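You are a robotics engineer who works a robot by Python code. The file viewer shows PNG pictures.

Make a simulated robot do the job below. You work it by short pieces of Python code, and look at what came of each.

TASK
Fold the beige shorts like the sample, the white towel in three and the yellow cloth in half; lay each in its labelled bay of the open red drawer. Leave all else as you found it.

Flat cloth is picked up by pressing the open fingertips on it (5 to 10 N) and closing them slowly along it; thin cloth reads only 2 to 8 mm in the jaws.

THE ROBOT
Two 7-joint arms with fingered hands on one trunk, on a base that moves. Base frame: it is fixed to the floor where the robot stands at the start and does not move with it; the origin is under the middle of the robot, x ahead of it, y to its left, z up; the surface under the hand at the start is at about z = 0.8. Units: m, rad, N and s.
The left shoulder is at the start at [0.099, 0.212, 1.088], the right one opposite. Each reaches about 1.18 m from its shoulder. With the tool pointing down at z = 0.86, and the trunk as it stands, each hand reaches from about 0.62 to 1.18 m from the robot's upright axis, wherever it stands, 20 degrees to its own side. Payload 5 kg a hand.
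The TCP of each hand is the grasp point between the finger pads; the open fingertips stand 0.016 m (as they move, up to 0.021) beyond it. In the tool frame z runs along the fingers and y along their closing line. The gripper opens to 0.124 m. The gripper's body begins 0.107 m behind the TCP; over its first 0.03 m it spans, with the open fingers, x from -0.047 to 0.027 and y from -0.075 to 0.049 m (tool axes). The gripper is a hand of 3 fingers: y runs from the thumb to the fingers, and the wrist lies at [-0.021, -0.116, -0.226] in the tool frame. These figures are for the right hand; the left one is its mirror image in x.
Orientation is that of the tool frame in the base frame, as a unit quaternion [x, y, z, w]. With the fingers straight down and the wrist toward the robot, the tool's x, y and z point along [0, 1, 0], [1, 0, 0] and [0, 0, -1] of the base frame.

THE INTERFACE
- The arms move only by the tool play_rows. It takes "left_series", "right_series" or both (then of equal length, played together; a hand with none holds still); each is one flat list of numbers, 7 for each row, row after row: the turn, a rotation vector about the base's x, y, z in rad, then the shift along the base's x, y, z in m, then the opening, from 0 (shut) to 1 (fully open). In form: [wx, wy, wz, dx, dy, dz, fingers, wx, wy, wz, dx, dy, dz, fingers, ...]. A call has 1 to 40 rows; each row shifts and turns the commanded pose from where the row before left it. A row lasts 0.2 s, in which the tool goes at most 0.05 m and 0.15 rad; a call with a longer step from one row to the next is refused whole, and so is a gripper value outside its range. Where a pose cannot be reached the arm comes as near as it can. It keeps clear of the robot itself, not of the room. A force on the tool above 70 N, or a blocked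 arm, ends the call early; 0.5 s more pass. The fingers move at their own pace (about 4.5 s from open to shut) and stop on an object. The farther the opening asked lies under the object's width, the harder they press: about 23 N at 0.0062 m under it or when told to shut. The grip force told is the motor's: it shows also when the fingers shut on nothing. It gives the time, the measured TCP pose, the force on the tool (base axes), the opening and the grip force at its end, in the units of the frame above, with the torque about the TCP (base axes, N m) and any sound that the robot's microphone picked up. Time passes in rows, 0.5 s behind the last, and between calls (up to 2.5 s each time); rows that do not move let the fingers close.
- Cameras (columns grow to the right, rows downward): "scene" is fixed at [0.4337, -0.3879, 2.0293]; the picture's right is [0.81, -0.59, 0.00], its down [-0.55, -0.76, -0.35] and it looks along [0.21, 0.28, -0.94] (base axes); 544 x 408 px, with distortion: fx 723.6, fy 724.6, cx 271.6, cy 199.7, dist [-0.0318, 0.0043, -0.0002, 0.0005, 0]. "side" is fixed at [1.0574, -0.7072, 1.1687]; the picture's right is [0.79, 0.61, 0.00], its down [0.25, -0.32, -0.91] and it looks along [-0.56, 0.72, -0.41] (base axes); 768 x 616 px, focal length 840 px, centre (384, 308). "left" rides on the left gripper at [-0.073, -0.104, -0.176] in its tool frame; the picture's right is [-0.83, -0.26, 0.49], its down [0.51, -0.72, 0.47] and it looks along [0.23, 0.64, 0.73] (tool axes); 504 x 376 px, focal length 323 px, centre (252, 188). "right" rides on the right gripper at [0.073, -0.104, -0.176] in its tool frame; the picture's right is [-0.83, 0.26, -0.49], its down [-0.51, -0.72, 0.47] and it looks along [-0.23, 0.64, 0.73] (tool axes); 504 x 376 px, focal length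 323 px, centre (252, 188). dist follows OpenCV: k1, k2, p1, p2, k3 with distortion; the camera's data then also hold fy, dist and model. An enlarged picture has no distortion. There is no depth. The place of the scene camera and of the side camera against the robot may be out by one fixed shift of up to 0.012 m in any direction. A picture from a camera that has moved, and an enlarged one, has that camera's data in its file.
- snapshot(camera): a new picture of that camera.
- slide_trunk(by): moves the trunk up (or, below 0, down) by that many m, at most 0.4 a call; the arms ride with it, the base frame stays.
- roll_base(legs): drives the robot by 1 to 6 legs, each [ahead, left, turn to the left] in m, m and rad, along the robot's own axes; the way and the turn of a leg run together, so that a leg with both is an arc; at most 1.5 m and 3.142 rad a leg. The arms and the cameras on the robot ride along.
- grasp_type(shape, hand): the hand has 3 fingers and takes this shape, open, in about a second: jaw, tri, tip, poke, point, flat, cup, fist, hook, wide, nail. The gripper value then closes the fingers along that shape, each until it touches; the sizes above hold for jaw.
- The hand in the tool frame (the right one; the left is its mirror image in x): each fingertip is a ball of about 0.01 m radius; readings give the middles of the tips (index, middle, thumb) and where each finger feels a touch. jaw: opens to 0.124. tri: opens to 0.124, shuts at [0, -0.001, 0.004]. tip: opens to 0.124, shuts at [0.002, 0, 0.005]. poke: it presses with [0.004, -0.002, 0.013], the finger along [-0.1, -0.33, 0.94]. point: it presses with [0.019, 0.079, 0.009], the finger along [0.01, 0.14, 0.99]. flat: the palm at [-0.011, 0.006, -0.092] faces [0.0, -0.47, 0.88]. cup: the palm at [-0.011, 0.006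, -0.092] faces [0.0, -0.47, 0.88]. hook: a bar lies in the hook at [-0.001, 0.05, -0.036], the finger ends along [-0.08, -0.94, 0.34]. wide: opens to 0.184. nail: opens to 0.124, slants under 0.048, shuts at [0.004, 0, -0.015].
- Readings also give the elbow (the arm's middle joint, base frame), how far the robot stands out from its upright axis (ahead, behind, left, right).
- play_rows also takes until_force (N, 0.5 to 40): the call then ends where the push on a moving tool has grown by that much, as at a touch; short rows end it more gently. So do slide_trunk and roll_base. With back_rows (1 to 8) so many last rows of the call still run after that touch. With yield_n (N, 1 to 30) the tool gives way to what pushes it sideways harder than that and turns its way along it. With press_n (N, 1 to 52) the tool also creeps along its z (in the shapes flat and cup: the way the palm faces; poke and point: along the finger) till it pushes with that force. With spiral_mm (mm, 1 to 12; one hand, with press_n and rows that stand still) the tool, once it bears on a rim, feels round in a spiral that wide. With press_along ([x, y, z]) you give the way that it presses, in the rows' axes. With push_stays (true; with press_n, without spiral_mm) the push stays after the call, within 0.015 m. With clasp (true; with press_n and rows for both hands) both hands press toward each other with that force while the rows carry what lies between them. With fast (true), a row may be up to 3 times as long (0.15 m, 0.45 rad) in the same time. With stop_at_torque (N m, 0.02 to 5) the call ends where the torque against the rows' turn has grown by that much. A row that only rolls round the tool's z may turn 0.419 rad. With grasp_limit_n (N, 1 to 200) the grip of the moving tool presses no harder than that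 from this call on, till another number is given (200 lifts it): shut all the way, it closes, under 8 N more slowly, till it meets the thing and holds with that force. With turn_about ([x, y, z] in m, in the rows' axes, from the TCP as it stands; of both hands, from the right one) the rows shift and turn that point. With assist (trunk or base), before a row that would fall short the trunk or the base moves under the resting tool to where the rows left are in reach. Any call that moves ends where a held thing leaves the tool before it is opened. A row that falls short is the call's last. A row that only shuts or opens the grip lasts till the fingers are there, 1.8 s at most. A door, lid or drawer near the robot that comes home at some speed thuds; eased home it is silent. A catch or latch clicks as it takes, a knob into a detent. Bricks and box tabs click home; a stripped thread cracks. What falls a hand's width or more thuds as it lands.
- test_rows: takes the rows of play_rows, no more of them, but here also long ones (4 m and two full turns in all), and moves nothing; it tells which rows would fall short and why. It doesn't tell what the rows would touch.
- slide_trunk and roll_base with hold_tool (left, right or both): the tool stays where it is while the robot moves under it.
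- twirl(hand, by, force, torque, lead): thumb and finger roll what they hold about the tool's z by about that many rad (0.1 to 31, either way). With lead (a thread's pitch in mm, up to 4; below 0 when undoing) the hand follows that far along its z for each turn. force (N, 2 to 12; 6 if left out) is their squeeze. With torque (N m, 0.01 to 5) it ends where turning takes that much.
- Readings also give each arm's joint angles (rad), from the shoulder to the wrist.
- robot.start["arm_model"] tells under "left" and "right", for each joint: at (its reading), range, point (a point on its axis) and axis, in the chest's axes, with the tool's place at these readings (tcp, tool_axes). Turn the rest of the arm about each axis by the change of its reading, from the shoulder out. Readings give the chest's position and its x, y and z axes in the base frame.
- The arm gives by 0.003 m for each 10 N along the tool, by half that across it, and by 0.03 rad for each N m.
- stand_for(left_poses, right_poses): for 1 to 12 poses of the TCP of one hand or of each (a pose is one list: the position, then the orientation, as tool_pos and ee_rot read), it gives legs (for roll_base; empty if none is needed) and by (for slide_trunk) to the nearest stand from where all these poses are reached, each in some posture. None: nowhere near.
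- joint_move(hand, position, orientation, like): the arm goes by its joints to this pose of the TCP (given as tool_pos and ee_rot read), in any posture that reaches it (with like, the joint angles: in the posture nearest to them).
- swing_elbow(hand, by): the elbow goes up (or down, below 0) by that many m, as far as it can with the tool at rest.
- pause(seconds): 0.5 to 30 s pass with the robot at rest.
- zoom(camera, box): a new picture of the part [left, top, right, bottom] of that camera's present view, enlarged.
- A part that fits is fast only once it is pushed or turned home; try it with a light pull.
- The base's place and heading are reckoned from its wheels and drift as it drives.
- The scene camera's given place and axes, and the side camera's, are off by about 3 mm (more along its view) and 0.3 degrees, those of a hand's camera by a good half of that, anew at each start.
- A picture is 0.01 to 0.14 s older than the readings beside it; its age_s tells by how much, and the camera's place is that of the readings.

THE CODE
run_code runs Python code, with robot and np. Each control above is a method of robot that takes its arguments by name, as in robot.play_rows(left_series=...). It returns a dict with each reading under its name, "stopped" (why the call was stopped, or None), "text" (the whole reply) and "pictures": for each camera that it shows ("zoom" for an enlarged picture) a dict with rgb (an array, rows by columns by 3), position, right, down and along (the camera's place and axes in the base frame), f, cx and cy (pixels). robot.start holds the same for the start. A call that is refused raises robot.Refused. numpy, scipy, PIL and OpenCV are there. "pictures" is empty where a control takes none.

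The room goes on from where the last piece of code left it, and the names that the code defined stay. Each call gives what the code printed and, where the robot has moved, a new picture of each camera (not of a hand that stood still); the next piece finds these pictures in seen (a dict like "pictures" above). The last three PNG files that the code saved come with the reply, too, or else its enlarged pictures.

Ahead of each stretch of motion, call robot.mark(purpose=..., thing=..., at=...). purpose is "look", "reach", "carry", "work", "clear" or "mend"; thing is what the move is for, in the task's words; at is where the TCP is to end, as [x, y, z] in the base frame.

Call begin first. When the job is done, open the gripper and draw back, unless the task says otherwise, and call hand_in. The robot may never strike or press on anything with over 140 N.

Request:
begin()

```text
The code runs in /workdir/runs/start0.
clock: 0.0
left_tool_pos: [0.6883, 0.2057, 0.9343]
left_ee_rot: [0.708, 0.707, -0.003, -0.001]
left_wrist_force: [0.0, 0.0, 0.0]
left_torque: [0.0, 0.0, 0.0]
left_finger_gap: 0.1237
left_gripper_force: 0.0
left_shape: jaw
left_fingertips: [[-0.0084, 0.0713, 0.0033], [0.0159, 0.0718, 0.0043], [0.0002, -0.0716, 0.0016]]
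left_joint angles: [1.707, 0.918, -0.794, 2.204, 0.955, -1.719, 0.977]
left_elbow: [0.3851, 0.5759, 0.9622]
right_tool_pos: [0.6346, -0.2765, 0.9432]
right_ee_rot: [0.707, 0.708, -0.004, -0.001]
right_wrist_force: [0.0, 0.0, 0.0]
right_torque: [0.0, 0.0, 0.0]
right_finger_gap: 0.1237
right_gripper_force: 0.0
right_shape: jaw
right_fingertips: [[0.0092, 0.0709, 0.0041], [-0.0151, 0.0719, 0.0045], [0.0001, -0.0723, 0.0027]]
right_joint angles: [1.503, 1.059, -0.527, 2.313, -2.108, 1.726, -2.251]
right_elbow: [0.31, -0.6201, 0.9508]
trunk travel left (down, up): [-0.276, 0.287]
robot x, y, heading: [-0.0005, 0.0006, -0.003]
stands out: [0.78, 0.3, 0.67, 0.72]
chest position: [0.0826, -0.0001, 1.0995]
chest axes: [[0.8081, 0.0, -0.589], [0.0, 1.0, 0.0], [0.589, 0.0, 0.8081]]
at 0 s; pictures: scene, right, left, side
```

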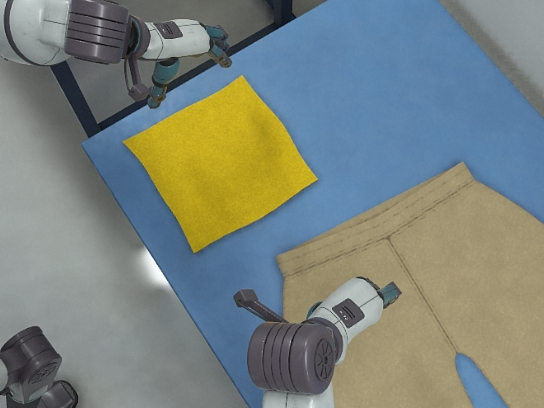

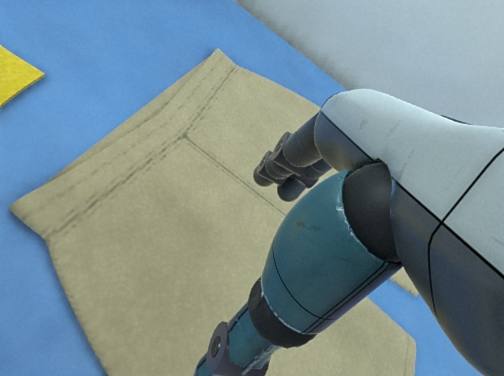

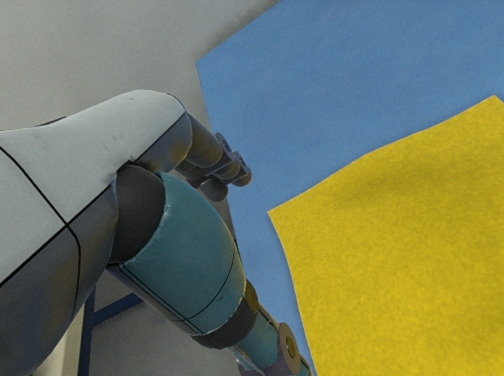

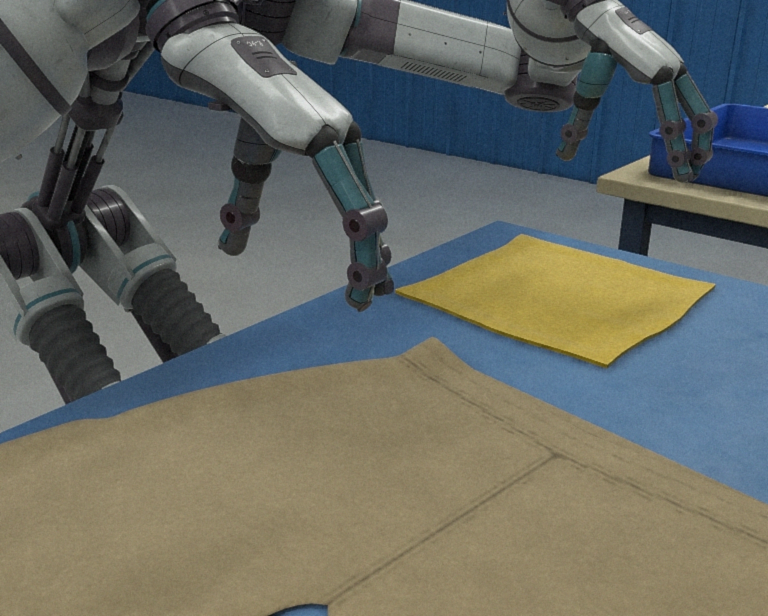

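```python
import os, json
print(os.getcwd(), os.listdir('.'))
s=robot.start
for k,v in s.items():
    if k=='pictures':
        for c,p in v.items():
            print(c,{a:(b if a!='rgb' else b.shape) for a,b in p.items()})
    else: print(k, v)
print([m for m in dir(robot) if not m.startswith('_')])
```

```text
/workdir/runs/start0 ['now.json', '.link', '.new', '.mark', '.shown', 'printed.txt', 'pics']
stopped None
text clock: 0.0
left_tool_pos: [0.6883, 0.2057, 0.9343]
left_ee_rot: [0.708, 0.707, -0.003, -0.001]
left_wrist_force: [0.0, 0.0, 0.0]
left_torque: [0.0, 0.0, 0.0]
left_finger_gap: 0.1237
left_gripper_force: 0.0
left_shape: jaw
left_fingertips: [[-0.0084, 0.0713, 0.0033], [0.0159, 0.0718, 0.0043], [0.0002, -0.0716, 0.0016]]
left_joint angles: [1.707, 0.918, -0.794, 2.204, 0.955, -1.719, 0.977]
left_elbow: [0.3851, 0.5759, 0.9622]
right_tool_pos: [0.6346, -0.2765, 0.9432]
right_ee_rot: [0.707, 0.708, -0.004, -0.001]
right_wrist_force: [0.0, 0.0, 0.0]
right_torque: [0.0, 0.0, 0.0]
right_finger_gap: 0.1237
right_gripper_force: 0.0
right_shape: jaw
right_fingertips: [[0.0092, 0.0709, 0.0041], [-0.0151, 0.0719, 0.0045], [0.0001, -0.0723, 0.0027]]
right_joint angles: [1.503, 1.059, -0.527, 2.313, -2.108, 1.726, -2.251]
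right_elbow: [0.31, -0.6201, 0.9508]
trunk travel left (down, up): [-0.276, 0.287]
robot x, y, heading: [-0.0005, 0.0006, -0.003]
stands out: [0.78, 0.3, 0.67, 0.72]
chest position: [0.0826, -0.0001, 1.0995]
chest axes: [[0.8081, 0.0, -0.589], [0.0, 1.0, 0.0], [0.589, 0.0, 0.8081]]
clock 0.0
left_tool_pos [0.6883, 0.2057, 0.9343]
left_ee_rot [0.708, 0.707, -0.003, -0.001]
left_wrist_force [0.0, 0.0, 0.0]
left_torque [0.0, 0.0, 0.0]
left_finger_gap 0.1237
left_gripper_force 0.0
left_shape jaw
left_fingertips [[-0.0084, 0.0713, 0.0033], [0.0159, 0.0718, 0.0043], [0.0002, -0.0716, 0.0016]]
left_joint angles [1.707, 0.918, -0.794, 2.204, 0.955, -1.719, 0.977]
left_elbow [0.3851, 0.5759, 0.9622]
right_tool_pos [0.6346, -0.2765, 0.9432]
right_ee_rot [0.707, 0.708, -0.004, -0.001]
right_wrist_force [0.0, 0.0, 0.0]
right_torque [0.0, 0.0, 0.0]
right_finger_gap 0.1237
right_gripper_force 0.0
right_shape jaw
right_fingertips [[0.0092, 0.0709, 0.0041], [-0.0151, 0.0719, 0.0045], [0.0001, -0.0723, 0.0027]]
right_joint angles [1.503, 1.059, -0.527, 2.313, -2.108, 1.726, -2.251]
right_elbow [0.31, -0.6201, 0.9508]
trunk travel left (down, up) [-0.276, 0.287]
robot x, y, heading [-0.0005, 0.0006, -0.003]
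stands out [0.78, 0.3, 0.67, 0.72]
chest position [0.0826, -0.0001, 1.0995]
chest axes [[0.8081, 0.0, -0.589], [0.0, 1.0, 0.0], [0.589, 0.0, 0.8081]]
scene {'position': array([ 0.4337, -0.3879,  2.0293]), 'right': array([ 0.8068, -0.5909,  0.    ]), 'down': array([-0.5536, -0.7559, -0.3495]), 'along': array([ 0.2065,  0.282 , -0.9369]), 'f': 723.6, 'cx': 271.6, 'cy': 199.7, 'fy': 724.6, 'dist': array([-0.0318,  0.0043, -0.0002,  0.0005,  0.    ]), 'model': 'radial', 'age_s': 0.092, 'rgb': (408, 544, 3)}
right {'position': array([ 0.5319, -0.2033,  1.1204]), 'right': array([ 0.2668, -0.8279,  0.4933]), 'down': array([-0.7235, -0.5102, -0.465 ]), 'along': array([ 0.6367, -0.2328, -0.7351]), 'f': 323.2, 'cx': 252.0, 'cy': 188.0, 'age_s': 0.043, 'rgb': (376, 504, 3)}
left {'position': array([0.5856, 0.1343, 1.1119]), 'right': array([-0.2665, -0.8307, -0.4888]), 'down': array([-0.7234,  0.5075, -0.468 ]), 'along': array([ 0.637 ,  0.2289, -0.7362]), 'f': 323.2, 'cx': 252.0, 'cy': 188.0, 'age_s': 0.044, 'rgb': (376, 504, 3)}
side {'position': array([ 1.0574, -0.7072,  1.1687]), 'right': array([0.7886, 0.6149, 0.    ]), 'down': array([ 0.2511, -0.3221, -0.9128]), 'along': array([-0.5613,  0.7199, -0.4084]), 'f': 840.1, 'cx': 384.0, 'cy': 308.0, 'age_s': 0.073, 'rgb': (616, 768, 3)}
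arm_model {'left': {'at': [1.70623, 0.91735, -0.79465, 2.20365, 0.95487, -1.7188, 0.97756], 'range': [[-1.15192, 2.96706], [-0.40143, 2.56563], [-2.56563, 2.56563], [0.03491, 2.51327], [-2.86234, 2.86234], [-2.00713, 2.00713], [-3.00197, 3.00197]], 'point': [[0.02, 0.1279, 0.0], [0.02, 0.2117, 0.0], [0.1064, 0.3257, 0.0118], [0.3249, 0.576, 0.067], [0.3551, 0.474, 0.1667], [0.3612, 0.2279, 0.3387], [0.4137, 0.2277, 0.3224]], 'axis': [[0.0, -1.0, 0.0], [-0.1351, 0.0, 0.9908], [-0.6023, -0.794, -0.0821], [0.6476, -0.4258, -0.6319], [-0.0202, 0.8194, -0.5728], [-0.2477, -0.5592, -0.7912], [-0.9551, 0.0037, 0.2963]], 'slides': [False, False, False, False, False, False, False], 'tcp': [0.5868, 0.2056, 0.2234], 'tool_axes': [[0.0035, 1.0, -0.0013], [0.8114, -0.0021, 0.5844], [0.5844, -0.0031, -0.8115]]}, 'right': {'at': [1.5022, 1.05994, -0.52691, 2.31221, -2.10783, 1.72648, -2.252], 'range': [[-1.15192, 2.96706], [-0.40143, 2.56563], [-2.56563, 2.56563], [0.03491, 2.51327], [-2.86234, 2.86234], [-2.00713, 2.00713], [-3.00197, 3.00197]], 'point': [[0.02, -0.128, 0.0], [0.02, -0.2117, 0.0], [0.09, -0.3369, -0.0048], [0.2712, -0.6202, 0.0139], [0.3014, -0.5285, 0.1231], [0.3125, -0.2972, 0.3142], [0.365, -0.2973, 0.2979]], 'axis': [[0.0, -1.0, 0.0], [-0.0685, 0.0, -0.9977], [0.4877, -0.8724, -0.0335], [-0.7178, -0.4226, 0.5533], [0.037, 0.7704, 0.6364], [-0.2301, 0.6263, -0.7448], [0.955, -0.002, -0.2968]], 'slides': [False, False, False, False, False, False, False], 'tcp': [0.5382, -0.2765, 0.1987], 'tool_axes': [[0.0007, 1.0, -0.0048], [0.8117, 0.0023, 0.5841], [0.5841, -0.0043, -0.8117]]}}
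['Refused', 'start']
at 0 s; pictures: none, as the robot has not moved
```

```python
import cv2
from PIL import Image
from scipy.spatial.transform import Rotation as Rot
np.set_printoptions(precision=4,suppress=True,linewidth=160)
def ray(p,u,v):
    x=(u-p['cx'])/p['f']; y=(v-p['cy'])/p.get('fy',p['f'])
    if 'dist' in p and p['dist'] is not None:
        K=np.array([[p['f'],0,p['cx']],[0,p.get('fy',p['f']),p['cy']],[0,0,1.]])
        x,y=cv2.undistortPoints(np.array([[[u,v]]],float),K,np.array(p['dist'],float))[0,0]
    d=x*np.array(p['right'])+y*np.array(p['down'])+np.array(p['along'])
    return np.array(p['position'],float), d/np.linalg.norm(d)
def onz(p,u,v,z):
    o,d=ray(p,u,v); return o+d*(z-o[2])/d[2]
def proj(p,P):
    P=np.atleast_2d(np.array(P,float))-p['position']
    z=P@p['along']; x=P@p['right']/z; y=P@p['down']/z
    if 'dist' in p and p['dist'] is not None:
        k1,k2,p1,p2,k3=p['dist']; r2=x*x+y*y; g=1+k1*r2+k2*r2**2+k3*r2**3
        x,y=x*g+2*p1*x*y+p2*(r2+2*x*x), y*g+p1*(r2+2*y*y)+2*p2*x*y
    return np.stack([p['cx']+p['f']*x,p['cy']+p.get('fy',p['f'])*y],-1)
def tri(*obs):
    A=np.zeros((3,3));b=np.zeros(3);R=[]
    for p,u,v in obs:
        o,d=ray(p,u,v);M=np.eye(3)-np.outer(d,d);A+=M;b+=M@o;R.append((o,M))
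    X=np.linalg.solve(A,b)
    return X,[float(np.linalg.norm(M@(X-o))) for o,M in R]
def save(a,n,s=1):
    im=Image.fromarray(np.asarray(a).astype(np.uint8))
    if s!=1: im=im.resize((int(im.width*s),int(im.height*s)),Image.LANCZOS)
    im.save(n)
P0=robot.start['pictures']
print(tri((P0['scene'],123,142),(P0['side'],521,235)))
print(tri((P0['scene'],242,75),(P0['side'],715,284),(P0['left'],268,211)))
print(tri((P0['scene'],318,180),(P0['side'],609,363),(P0['left'],494,95),(P0['right'],45,74)))
print(tri((P0['scene'],194,252),(P0['side'],395,291)))
print(tri((P0['scene'],82,143),(P0['side'],498,221)))
print(tri((P0['scene'],389,237),(P0['side'],556,455),(P0['right'],185,137)))
print(tri((P0['scene'],277,256),(P0['side'],435,338),(P0['right'],10,207)))
r=robot.zoom(camera='side',box=[540,60,768,260]); save(r['pictures']['zoom']['rgb'],'a.png')
r=robot.zoom(camera='left',box=[0,220,200,376]); save(r['pictures']['zoom']['rgb'],'b.png')
save(P0['scene']['rgb'],'c.png',2)
```

```text
(array([0.5489, 0.2397, 0.8007]), [0.00099103806550005, 0.0009910380654998077])
(array([0.81  , 0.2225, 0.8022]), [0.00037982655728276187, 0.000852450012187544, 0.001090519898752217])
(array([ 0.7937, -0.0353,  0.8027]), [0.0029282386505053697, 0.003899559985404635, 0.0032151052325159256, 0.004560579600414922])
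(array([ 0.5354, -0.0173,  0.8026]), [0.0002631948232741574, 0.00026319482327409626])
(array([0.4859, 0.2865, 0.7954]), [0.00097861081985834, 0.0009786108198582158])
(array([ 0.828 , -0.1966,  0.7997]), [0.0038945893051421155, 0.0016851656225610624, 0.003391987971720711])
(array([ 0.6459, -0.1063,  0.8095]), [0.005197187102051208, 0.004668794306678352, 0.005586823348935944])
at 0 s; pictures: a.png, b.png, c.png
```

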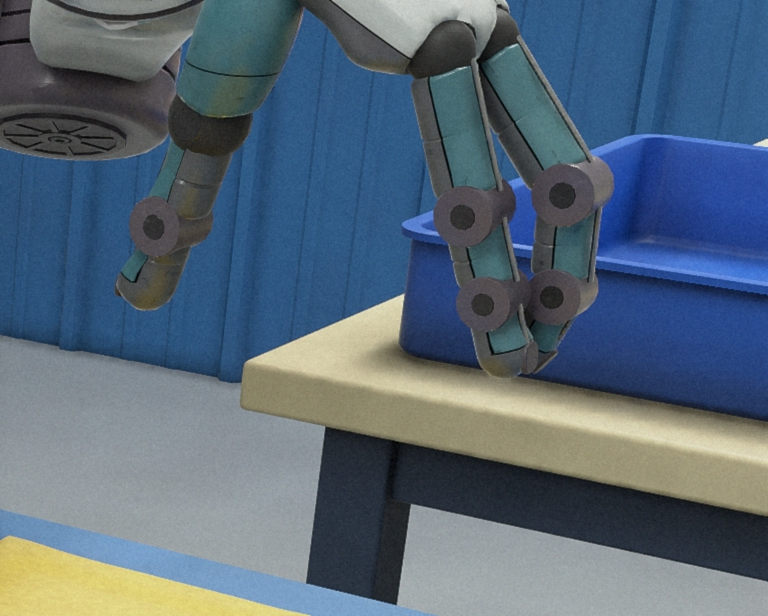

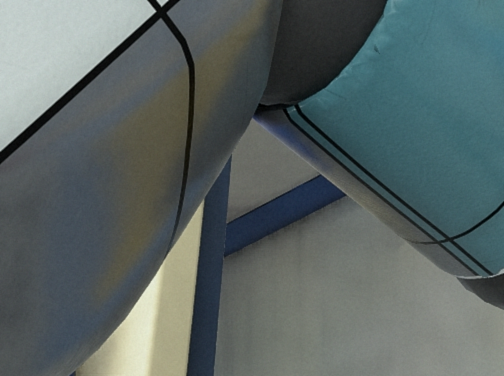

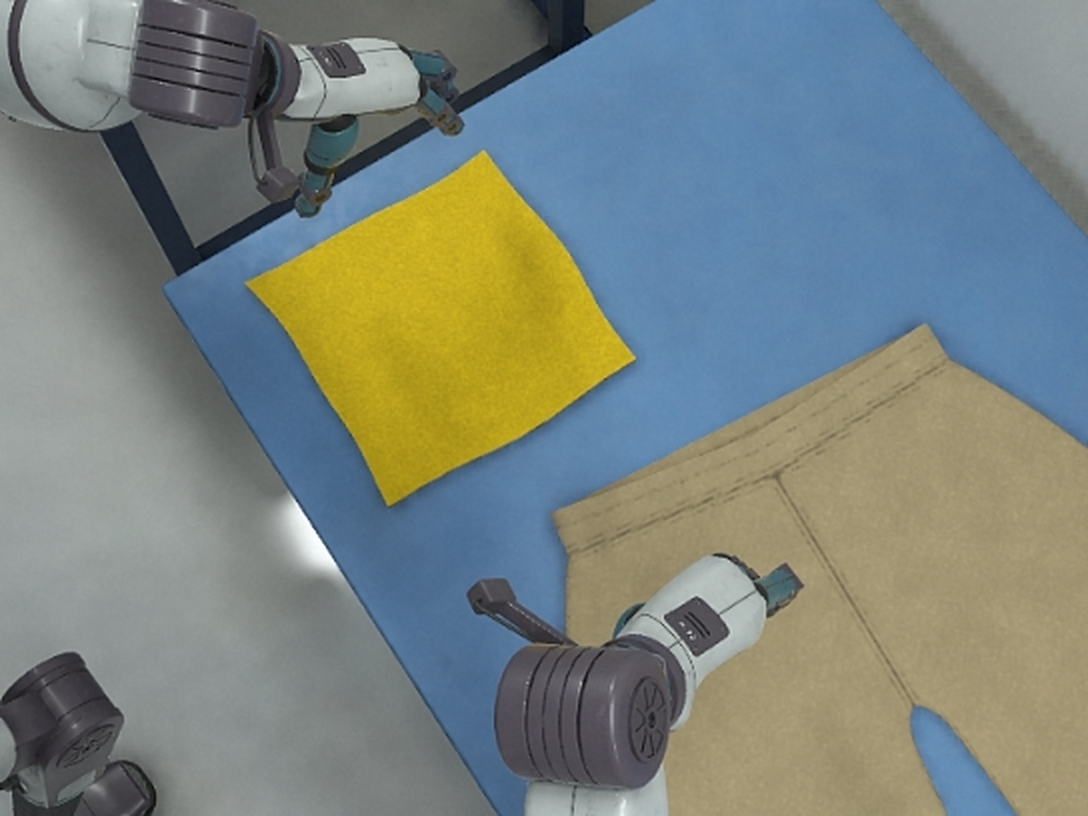

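```python
r=robot.zoom(camera='side',box=[680,60,768,160]); save(r['pictures']['zoom']['rgb'],'a.png')
r=robot.zoom(camera='right',box=[330,230,504,376]); save(r['pictures']['zoom']['rgb'],'b.png')
r=robot.zoom(camera='left',box=[0,0,504,376]); save(r['pictures']['zoom']['rgb'],'c.png',2)
for uv in [(82,143),(326,0),(440,0),(544,117),(249,408),(462,162),(474,180),(457,352),(544,222),(0,0),(544,408),(544,0),(0,408)]:
    print(uv,onz(P0['scene'],*uv,0.8))
for uv in [(418,295),(415,340),(390,272),(370,297),(504,376),(250,376),(100,376)]:
    print(uv,onz(P0['right'],*uv,0.8))
```

```text
(82, 143) [0.485  0.2833 0.8   ]
(326, 0) [1.0484 0.265  0.8   ]
(440, 0) [1.2355 0.1287 0.8   ]
(544, 117) [ 1.2218 -0.1888  0.8   ]
(249, 408) [ 0.4593 -0.29    0.8   ]
(462, 162) [ 1.0332 -0.1663  0.8   ]
(474, 180) [ 1.0272 -0.2064  0.8   ]
(457, 352) [ 0.7951 -0.4235  0.8   ]
(544, 222) [ 1.0749 -0.3421  0.8   ]
(0, 0) [0.5143 0.6589 0.8   ]
(544, 408) [ 0.8505 -0.5782  0.8   ]
(544, 0) [1.4078 0.0041 0.8   ]
(0, 408) [ 0.1269 -0.0486  0.8   ]
(418, 295) [ 0.8012 -0.6201  0.8   ]
(415, 340) [ 0.7278 -0.6079  0.8   ]
(390, 272) [ 0.8112 -0.5602  0.8   ]
(370, 297) [ 0.7525 -0.5216  0.8   ]
(504, 376) [ 0.7506 -0.8096  0.8   ]
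(250, 376) [ 0.5999 -0.3699  0.8   ]
(100, 376) [ 0.5553 -0.2396  0.8   ]
at 0 s; pictures: a.png, b.png, c.png
```

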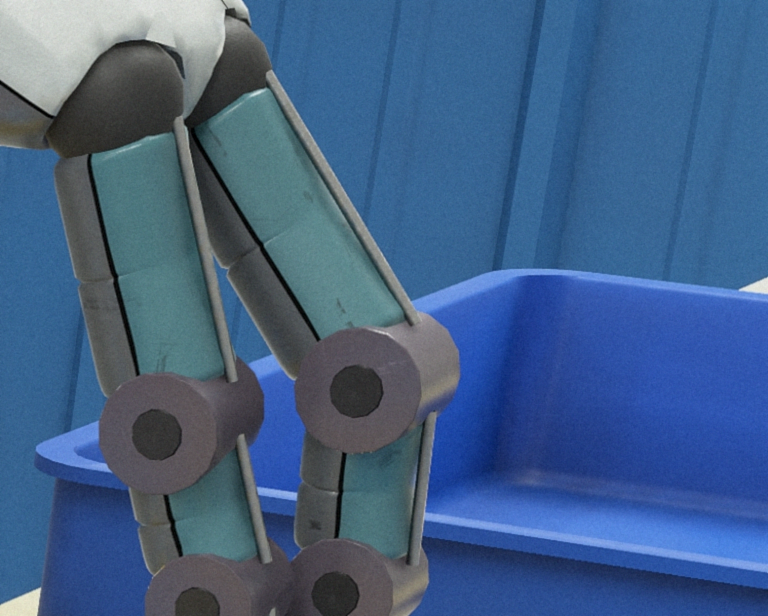

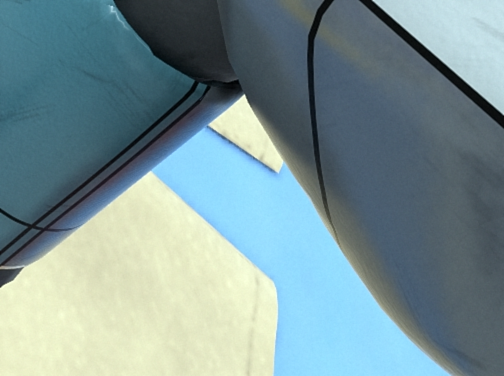

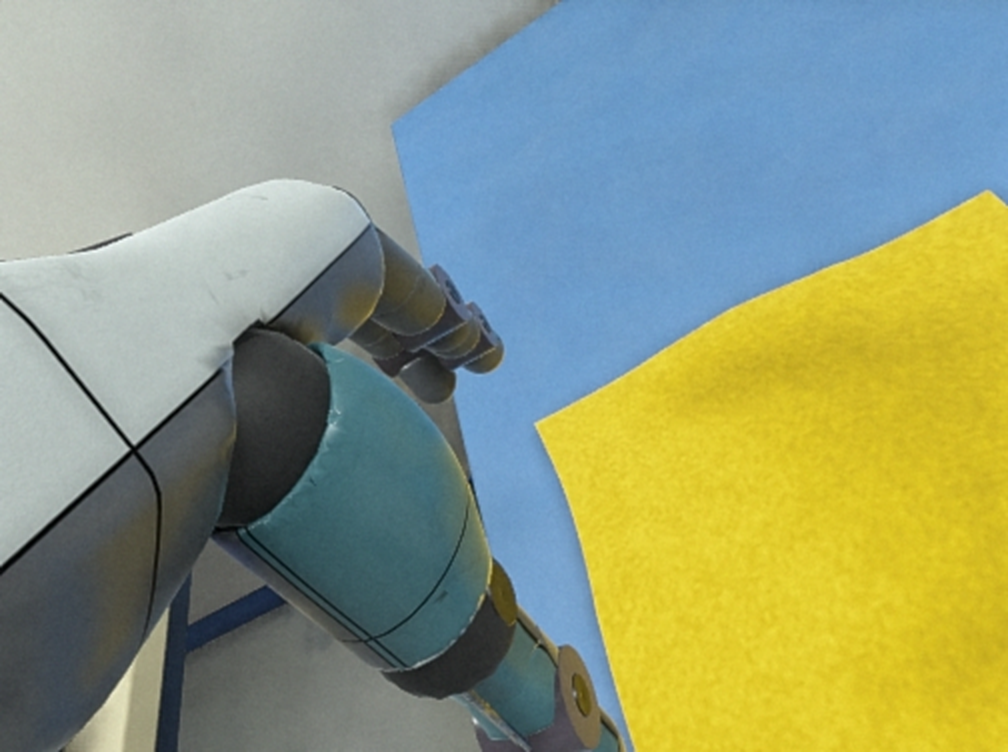

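```python
from scipy.spatial.transform import Slerp
last=dict(robot.start)
R0=Rot.from_matrix(np.array([[0,1,0],[1,0,0],[0,0,-1.]]).T)
def ori(yaw=0,pitch=0,roll=0):
    # yaw about z (left +), pitch: fingers swing forward (+), roll about the heading
    return Rot.from_euler('z',yaw,degrees=True)*Rot.from_euler('y',-pitch,degrees=True)*Rot.from_euler('x',roll,degrees=True)*R0
grip={'left':1.0,'right':1.0}
def pose(h): return np.array(last[h+'_tool_pos'],float), Rot.from_quat(last[h+'_ee_rot'])
def show(r,keys=('tool_pos','wrist_force','finger_gap','gripper_force')):
    print('t',r.get('clock'),'stopped:',r.get('stopped'))
    for h in ('left','right'):
        print(' ',h,*[f"{k}={r.get(h+'_'+k)}" for k in keys])
def do(name,quiet=False,**kw):
    global last
    r=getattr(robot,name)(**kw)
    last.update({k:v for k,v in r.items() if k!='pictures'})
    if not quiet: show(r)
    return r
def dense(h,wps,start=None,m=60):
    p,R=start if start is not None else pose(h); g=grip[h]
    Ps=[p];Rs=[R];Gs=[g]
    for w in wps:
        p2=np.array(w[0],float); R2=w[1] if len(w)>1 and w[1] is not None else R; g2=w[2] if len(w)>2 and w[2] is not None else g
        rv=(R2*R.inv()).as_rotvec()
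        for t in np.linspace(0,1,m+1)[1:]:
            Ps.append(p+(p2-p)*t);Rs.append(Rot.from_rotvec(rv*t)*R);Gs.append(g+(g2-g)*t)
        p,R,g=p2,R2,g2
    return np.array(Ps),Rot.concatenate(Rs),np.array(Gs)
def plan(paths,v=0.04,w=0.12,n=None,ease=True,start=None):
    # paths: {hand:[(pos,rot,grip),...]} with equal numbers of waypoints
    D={h:dense(h,wp,None if start is None else start.get(h)) for h,wp in paths.items()}
    c=0
    for h,(Ps,Rs,Gs) in D.items():
        c=np.maximum(c,np.maximum(np.linalg.norm(np.diff(Ps,axis=0),axis=1)/v,(Rs[1:]*Rs[:-1].inv()).magnitude()/w))
    c=c+1e-6; S=np.r_[0,np.cumsum(c)]
    if n is None: n=int(np.ceil(S[-1]+(1.5 if ease else 0)))
    n=max(n,1)
    wt=np.ones(n)
    if ease and n>=4: wt[0]=0.5;wt[-1]=0.35;wt[-2]=0.75;wt[1]=0.9
    s=np.r_[0,np.cumsum(wt)]/wt.sum()*S[-1]; s[-1]=S[-1]
    out={}
    for h,(Ps,Rs,Gs) in D.items():
        P=np.stack([np.interp(s,S,Ps[:,i]) for i in range(3)],1); R=Slerp(S,Rs)(np.clip(s,0,S[-1])); G=np.interp(s,S,Gs)
        out[h]=np.c_[(R[1:]*R[:-1].inv()).as_rotvec(),np.diff(P,axis=0),np.clip(G[1:],0,1)]
    return out
def ser(o): return {h+'_series':[float(x) for x in np.asarray(r).ravel()] for h,r in o.items()}
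def test(o):
    r=robot.test_rows(**ser(o)); print(r['text']); return r
def play(o,quiet=False,**kw):
    n=len(next(iter(o.values())))
    for i in range(0,n,40):
        part={h:r[i:i+40] for h,r in o.items()}
        r=do('play_rows',quiet=quiet,**ser(part),**kw)
        for h in part: grip[h]=float(part[h][-1][6])
        if r.get('stopped'): break
    return r
o=plan({'right':[([0.66,-0.48,1.22],ori(-70,15))],'left':[([0.62,0.36,1.2],ori(65,20))]})
print(len(o['left'])); test(o)
```

```text
12
left hand would fall short: row 9, 10, 11, 12 (row 9: joint 1, 6 at its end (1 is at the shoulder); short by 0.007 m and 0.035 rad; another posture of the arm reaches the last pose; with assist the robot looks for a place from which the rows are in reach)
right hand would fall short: row 10, 11, 12 (row 10: joint 1, 6 at its end (1 is at the shoulder); short by 0.025 m and 0.087 rad; another posture of the arm reaches the last pose; with assist the robot looks for a place from which the rows are in reach)
left fingertips at the last pose, as now bent (base frame): [[0.657, 0.418, 1.221], [0.635, 0.429, 1.22], [0.592, 0.299, 1.174]]
right fingertips at the last pose, as now bent (base frame): [[0.692, -0.542, 1.235], [0.669, -0.552, 1.234], [0.636, -0.415, 1.2]]
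at 0 s; pictures: scene, side
```

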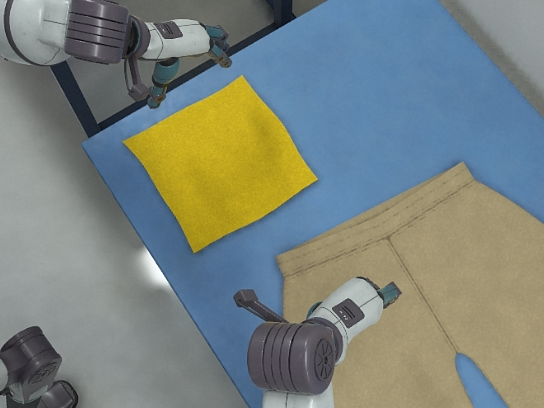

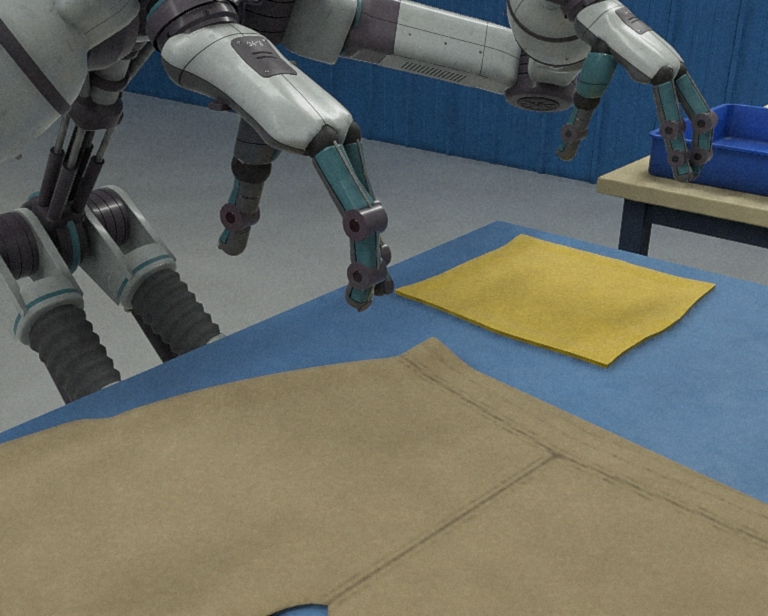

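```python
for p,a in [([0.66,-0.66,1.25],(-65,15)),([0.62,-0.72,1.25],(-70,15)),([0.60,-0.75,1.3],(-75,15)),([0.62,-0.62,1.2],(-65,15))]:
    o=plan({'right':[(p,ori(*a))]}); print(p,a,len(o['right'])); test(o)
```

```text
[0.66, -0.66, 1.25] (-65, 15) 14
every row is in reach
right fingertips at the last pose, as now bent (base frame): [[0.697, -0.719, 1.264], [0.675, -0.731, 1.263], [0.63, -0.598, 1.229]]
[0.62, -0.72, 1.25] (-70, 15) 15
every row is in reach
right fingertips at the last pose, as now bent (base frame): [[0.652, -0.783, 1.264], [0.629, -0.793, 1.264], [0.596, -0.656, 1.229]]
[0.6, -0.75, 1.3] (-75, 15) 17
right hand would fall short: row 16 (row 16: joint 1, 6 at its end (1 is at the shoulder); short by 0.019 m and 0.052 rad; another posture of the arm reaches the last pose; with assist the robot looks for a place from which the rows are in reach)
right fingertips at the last pose, as now bent (base frame): [[0.627, -0.814, 1.314], [0.603, -0.822, 1.314], [0.582, -0.683, 1.279]]
[0.62, -0.62, 1.2] (-65, 15) 13
every row is in reach
right fingertips at the last pose, as now bent (base frame): [[0.657, -0.68, 1.214], [0.635, -0.691, 1.213], [0.59, -0.558, 1.179]]
at 0 s; pictures: scene, side
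```

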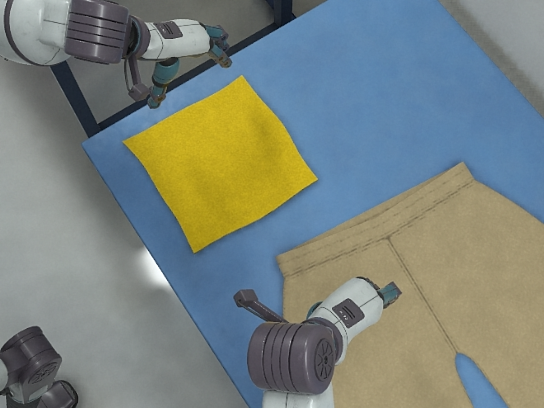

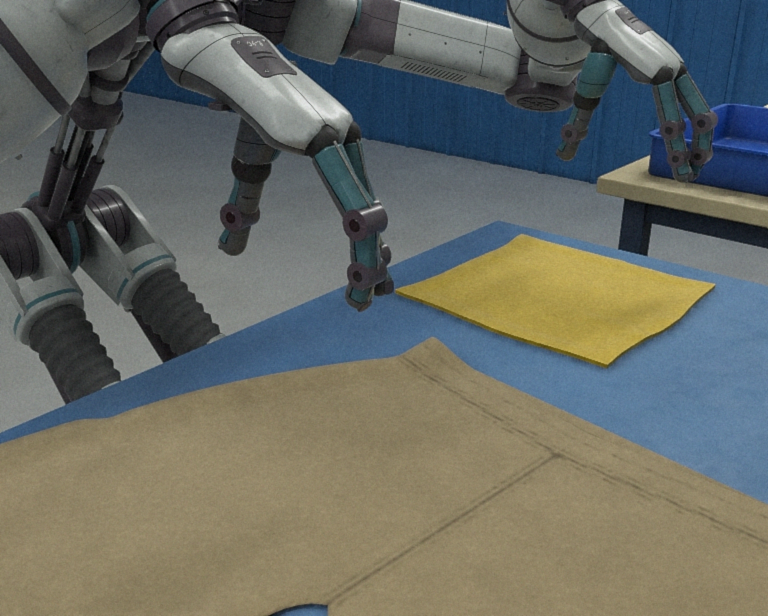

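```python
robot.mark(purpose='look',thing='sample, white towel and red drawer',at=[0.62,-0.62,1.2])
r=play(plan({'right':[([0.62,-0.62,1.2],ori(-65,15))]}))
print(r['text'])
L1=r['pictures']
r=robot.zoom(camera='right',box=[0,0,504,376]); save(r['pictures']['zoom']['rgb'],'a.png',2)
```

```text
t 3.7 stopped: None
  left tool_pos=[0.6883, 0.2056, 0.9342] wrist_force=[0.3, -0.1, 0.2] finger_gap=0.1237 gripper_force=0.0
  right tool_pos=[0.6193, -0.6208, 1.1997] wrist_force=[0.0, 0.3, -0.1] finger_gap=0.1237 gripper_force=0.1
clock: 3.7
left_tool_pos: [0.6883, 0.2056, 0.9342]
left_ee_rot: [0.708, 0.707, -0.003, -0.001]
left_wrist_force: [0.3, -0.1, 0.2]
left_torque: [0.03, 0.06, 0.01]
left_finger_gap: 0.1237
left_gripper_force: 0.0
left_shape: jaw
left_fingertips: [[-0.0084, 0.0713, 0.0033], [0.0159, 0.0718, 0.0043], [0.0002, -0.0716, 0.0016]]
left_joint angles: [1.707, 0.918, -0.798, 2.204, 0.955, -1.716, 0.979]
left_elbow: [0.3841, 0.576, 0.9629]
right_tool_pos: [0.6193, -0.6208, 1.1997]
right_ee_rot: [0.968, 0.215, 0.028, 0.129]
right_wrist_force: [0.0, 0.3, -0.1]
right_torque: [-0.05, 0.0, -0.02]
right_finger_gap: 0.1237
right_gripper_force: 0.1
right_shape: jaw
right_fingertips: [[0.0092, 0.0709, 0.0041], [-0.0151, 0.0719, 0.0045], [0.0001, -0.0723, 0.0027]]
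right_joint angles: [2.899, 1.375, -1.674, 1.925, -2.243, 2.009, -1.873]
right_elbow: [0.1991, -0.6738, 1.1679]
right joints allow a turn about the tool's z of: [0.0, -1.047]
trunk travel left (down, up): [-0.276, 0.287]
robot x, y, heading: [-0.0005, 0.0006, -0.003]
stands out: [0.78, 0.3, 0.67, 0.75]
chest position: [0.0822, 0.0001, 1.1002]
chest axes: [[0.8085, 0.0, -0.5885], [0.0, 1.0, 0.0], [0.5885, 0.0, 0.8085]]
at 4 s; pictures: scene, right, side, a.png
```

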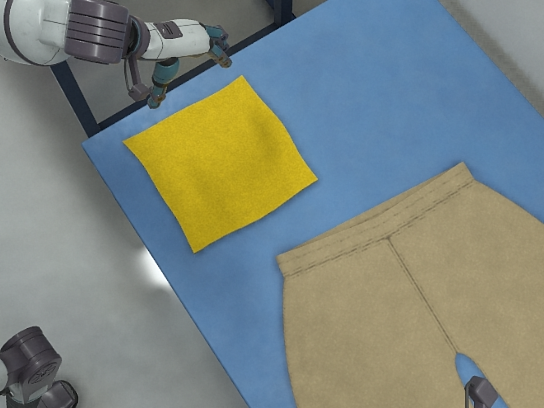

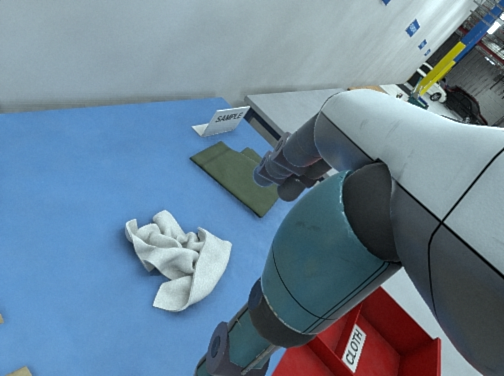

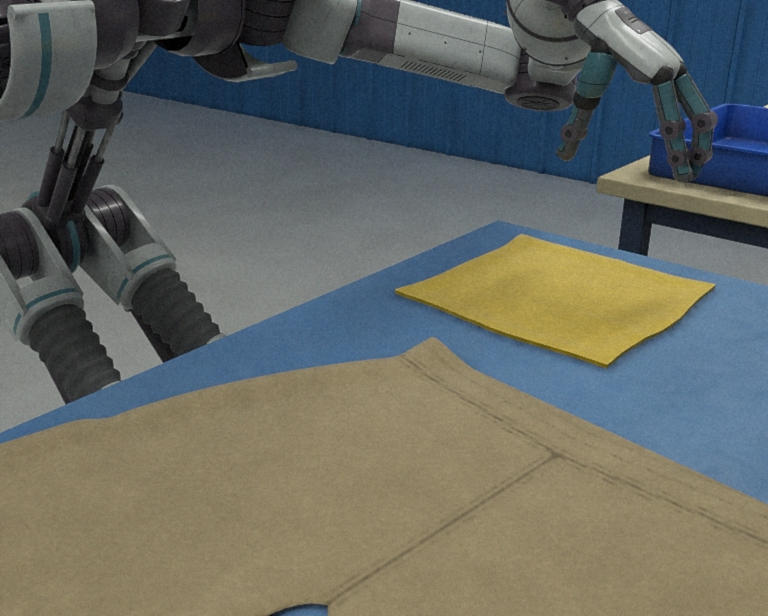

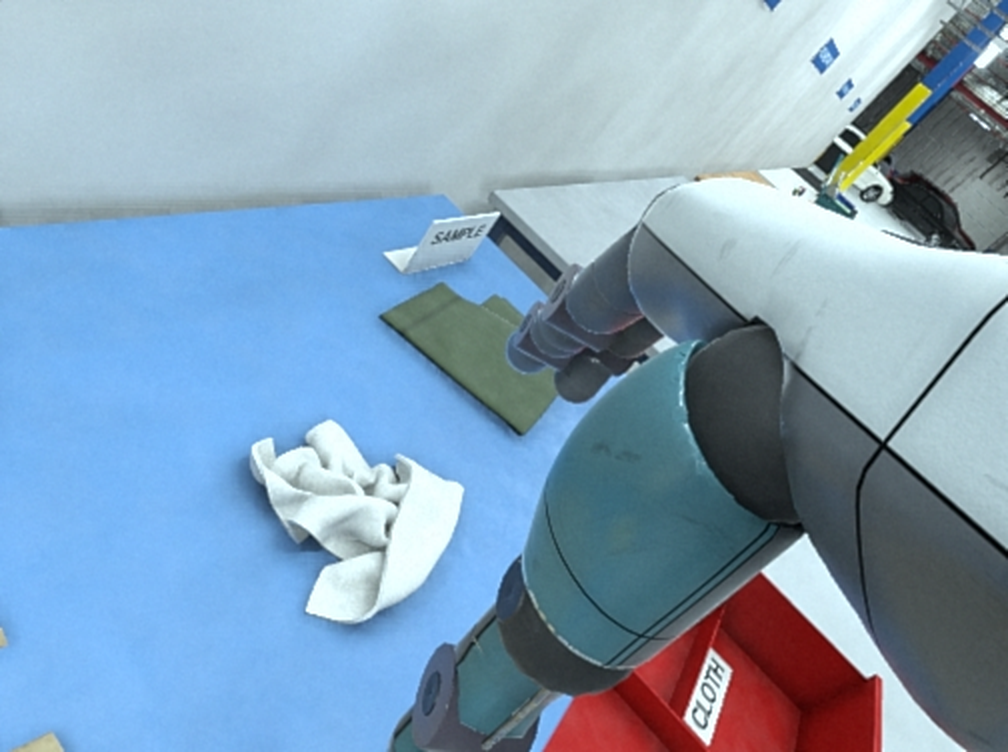

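```python
Z1={}
for n,b in [('a',[175,95,295,225]),('b',[110,195,245,320]),('c',[265,270,455,376])]:
    r=robot.zoom(camera='right',box=b); Z1[n]=r['pictures']['zoom']; save(Z1[n]['rgb'],n+'.png',2)
p=L1['right']
print({k:v for k,v in p.items() if k!='rgb'})
for nm,uv in dict(s1=(190,158),s2=(221,141),s3=(261,217),s4=(248,148),tw1=(126,222),tw2=(165,210),tw3=(231,243),tw4=(153,306),tw5=(180,311),corner=(222,97),back=(0,114),card=(193,126)).items():
    print(nm,onz(p,*uv,0.8))
for z in (0.75,0.7,0.65):
    print(z,[onz(p,*uv,z) for uv in [(381,287),(440,338),(362,302),(440,376),(288,349)]])
```

```text
Traceback (most recent call last):
  File "code7", line 5, in <module>
    p=L1['right']
      ~~^^^^^^^^^
KeyError: 'right'
at 4 s; pictures: a.png, b.png, c.png
```

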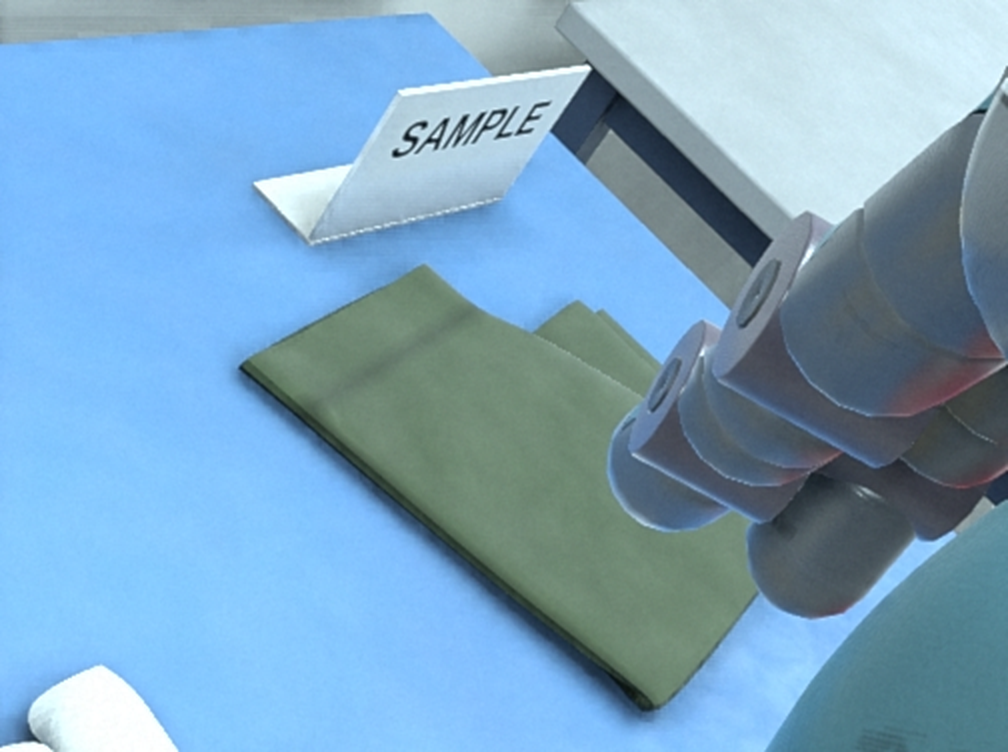

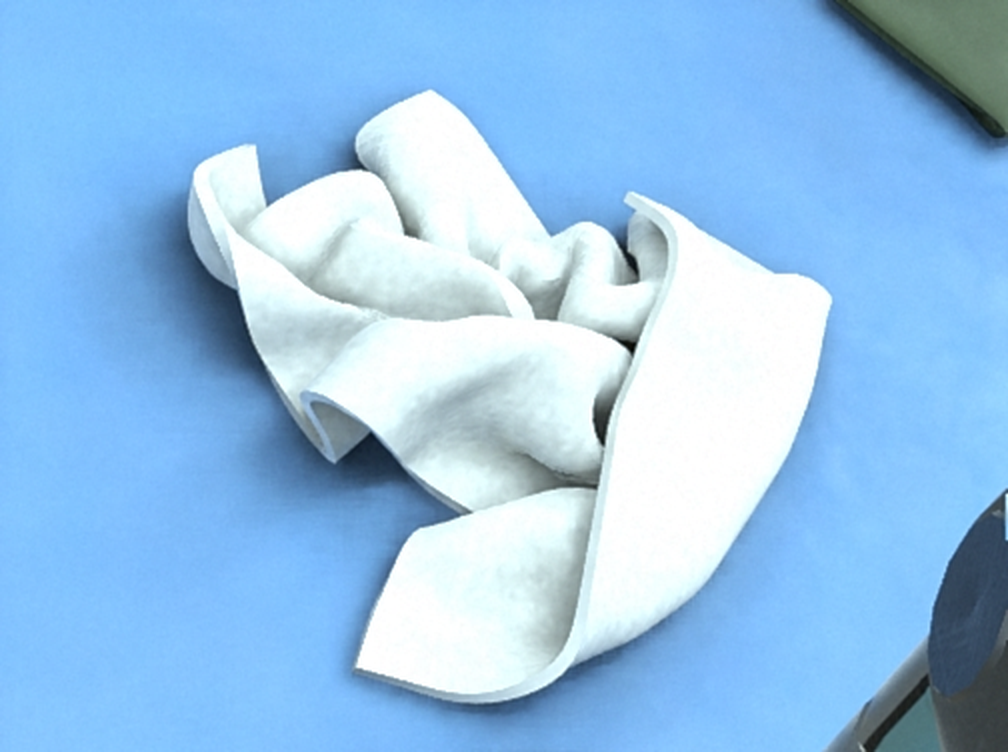

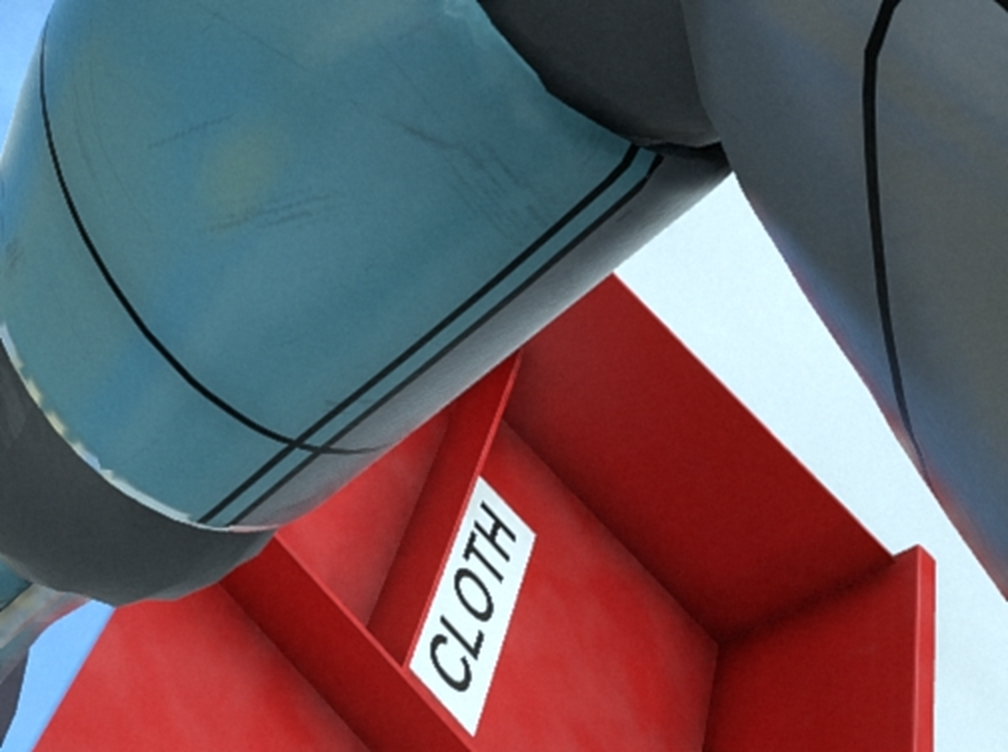

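```python
def snap(c): return robot.snapshot(camera=c)['pictures'][c]
def zoom(c,b): return robot.zoom(camera=c,box=[int(x) for x in b])['pictures']['zoom']
def top(p,x0,x1,y0,y1,z=0.8,res=0.001,grid=0.05,name=None):
    # picture: up = +x, left = +y
    xs=np.arange(x1,x0,-res); ys=np.arange(y1,y0,-res)
    X,Y=np.meshgrid(xs,ys,indexing='ij')
    P=np.stack([X.ravel(),Y.ravel(),np.full(X.size,z)],1)
    uv=proj(p,P); uv[((P-p['position'])@p['along'])<=0.01]=-10
    uv=uv.reshape(X.shape+(2,)).astype(np.float32)
    im=cv2.remap(np.ascontiguousarray(p['rgb']).astype(np.uint8),uv[...,0]-0.5,uv[...,1]-0.5,cv2.INTER_CUBIC)
    if grid:
        ov=im.copy()
        for x in np.arange(np.ceil(x0/grid)*grid,x1,grid):
            i=int(round((x1-x)/res)); cv2.line(ov,(0,i),(im.shape[1],i),(0,0,0),1)
        for y in np.arange(np.ceil(y0/grid)*grid,y1,grid):
            j=int(round((y1-y)/res)); cv2.line(ov,(j,0),(j,im.shape[0]),(0,0,0),1)
        im=cv2.addWeighted(im,0.75,ov,0.25,0)
        for x in np.arange(np.ceil(x0/grid)*grid,x1,grid):
            cv2.putText(im,f'{x:.2f}',(2,int((x1-x)/res)-2),0,0.4,(255,0,255),1)
        for y in np.arange(np.ceil(y0/grid)*grid,y1,grid):
            cv2.putText(im,f'{y:.2f}',(int((y1-y)/res)+2,12),0,0.4,(255,0,255),1)
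    if name: save(im,name)
    return im
L1={c:snap(c) for c in ('right','scene','side')}
p=L1['right']
print({k:v for k,v in p.items() if k!='rgb'})
top(p,0.1,1.3,-1.9,-0.55,res=0.0013,grid=0.1,name='a.png')
top(Z1['a'],0.45,1.05,-1.85,-1.25,z=0.81,res=0.0007,name='b.png')
top(L1['scene'],0.4,1.3,-0.7,0.35,res=0.001,name='c.png')
for z in (0.75,0.7,0.65):
    print(z,[onz(p,*uv,z) for uv in [(381,287),(440,338),(362,302),(440,376),(288,349)]])
```

```text
{'position': array([ 0.624 , -0.4568,  1.3431]), 'right': array([-0.6986, -0.4631,  0.5454]), 'down': array([-0.7033,  0.3043, -0.6425]), 'along': array([ 0.1316, -0.8324, -0.5383]), 'f': 323.2, 'cx': 252.0, 'cy': 188.0, 'age_s': 0.042}
0.75 [array([ 0.2083, -1.516 ,  0.75  ]), array([-0.0627, -1.554 ,  0.75  ]), array([ 0.2613, -1.3605,  0.75  ]), array([-0.0579, -1.379 ,  0.75  ]), array([ 0.4035, -1.0014,  0.75  ])]
0.7 [array([ 0.1732, -1.6053,  0.7   ]), array([-0.1206, -1.6465,  0.7   ]), array([ 0.2308, -1.4367,  0.7   ]), array([-0.1154, -1.4567,  0.7   ]), array([ 0.3849, -1.0473,  0.7   ])]
0.65 [array([ 0.1382, -1.6946,  0.65  ]), array([-0.1785, -1.739 ,  0.65  ]), array([ 0.2002, -1.5129,  0.65  ]), array([-0.1729, -1.5344,  0.65  ]), array([ 0.3663, -1.0932,  0.65  ])]
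at 4 s; pictures: a.png, b.png, c.png
```

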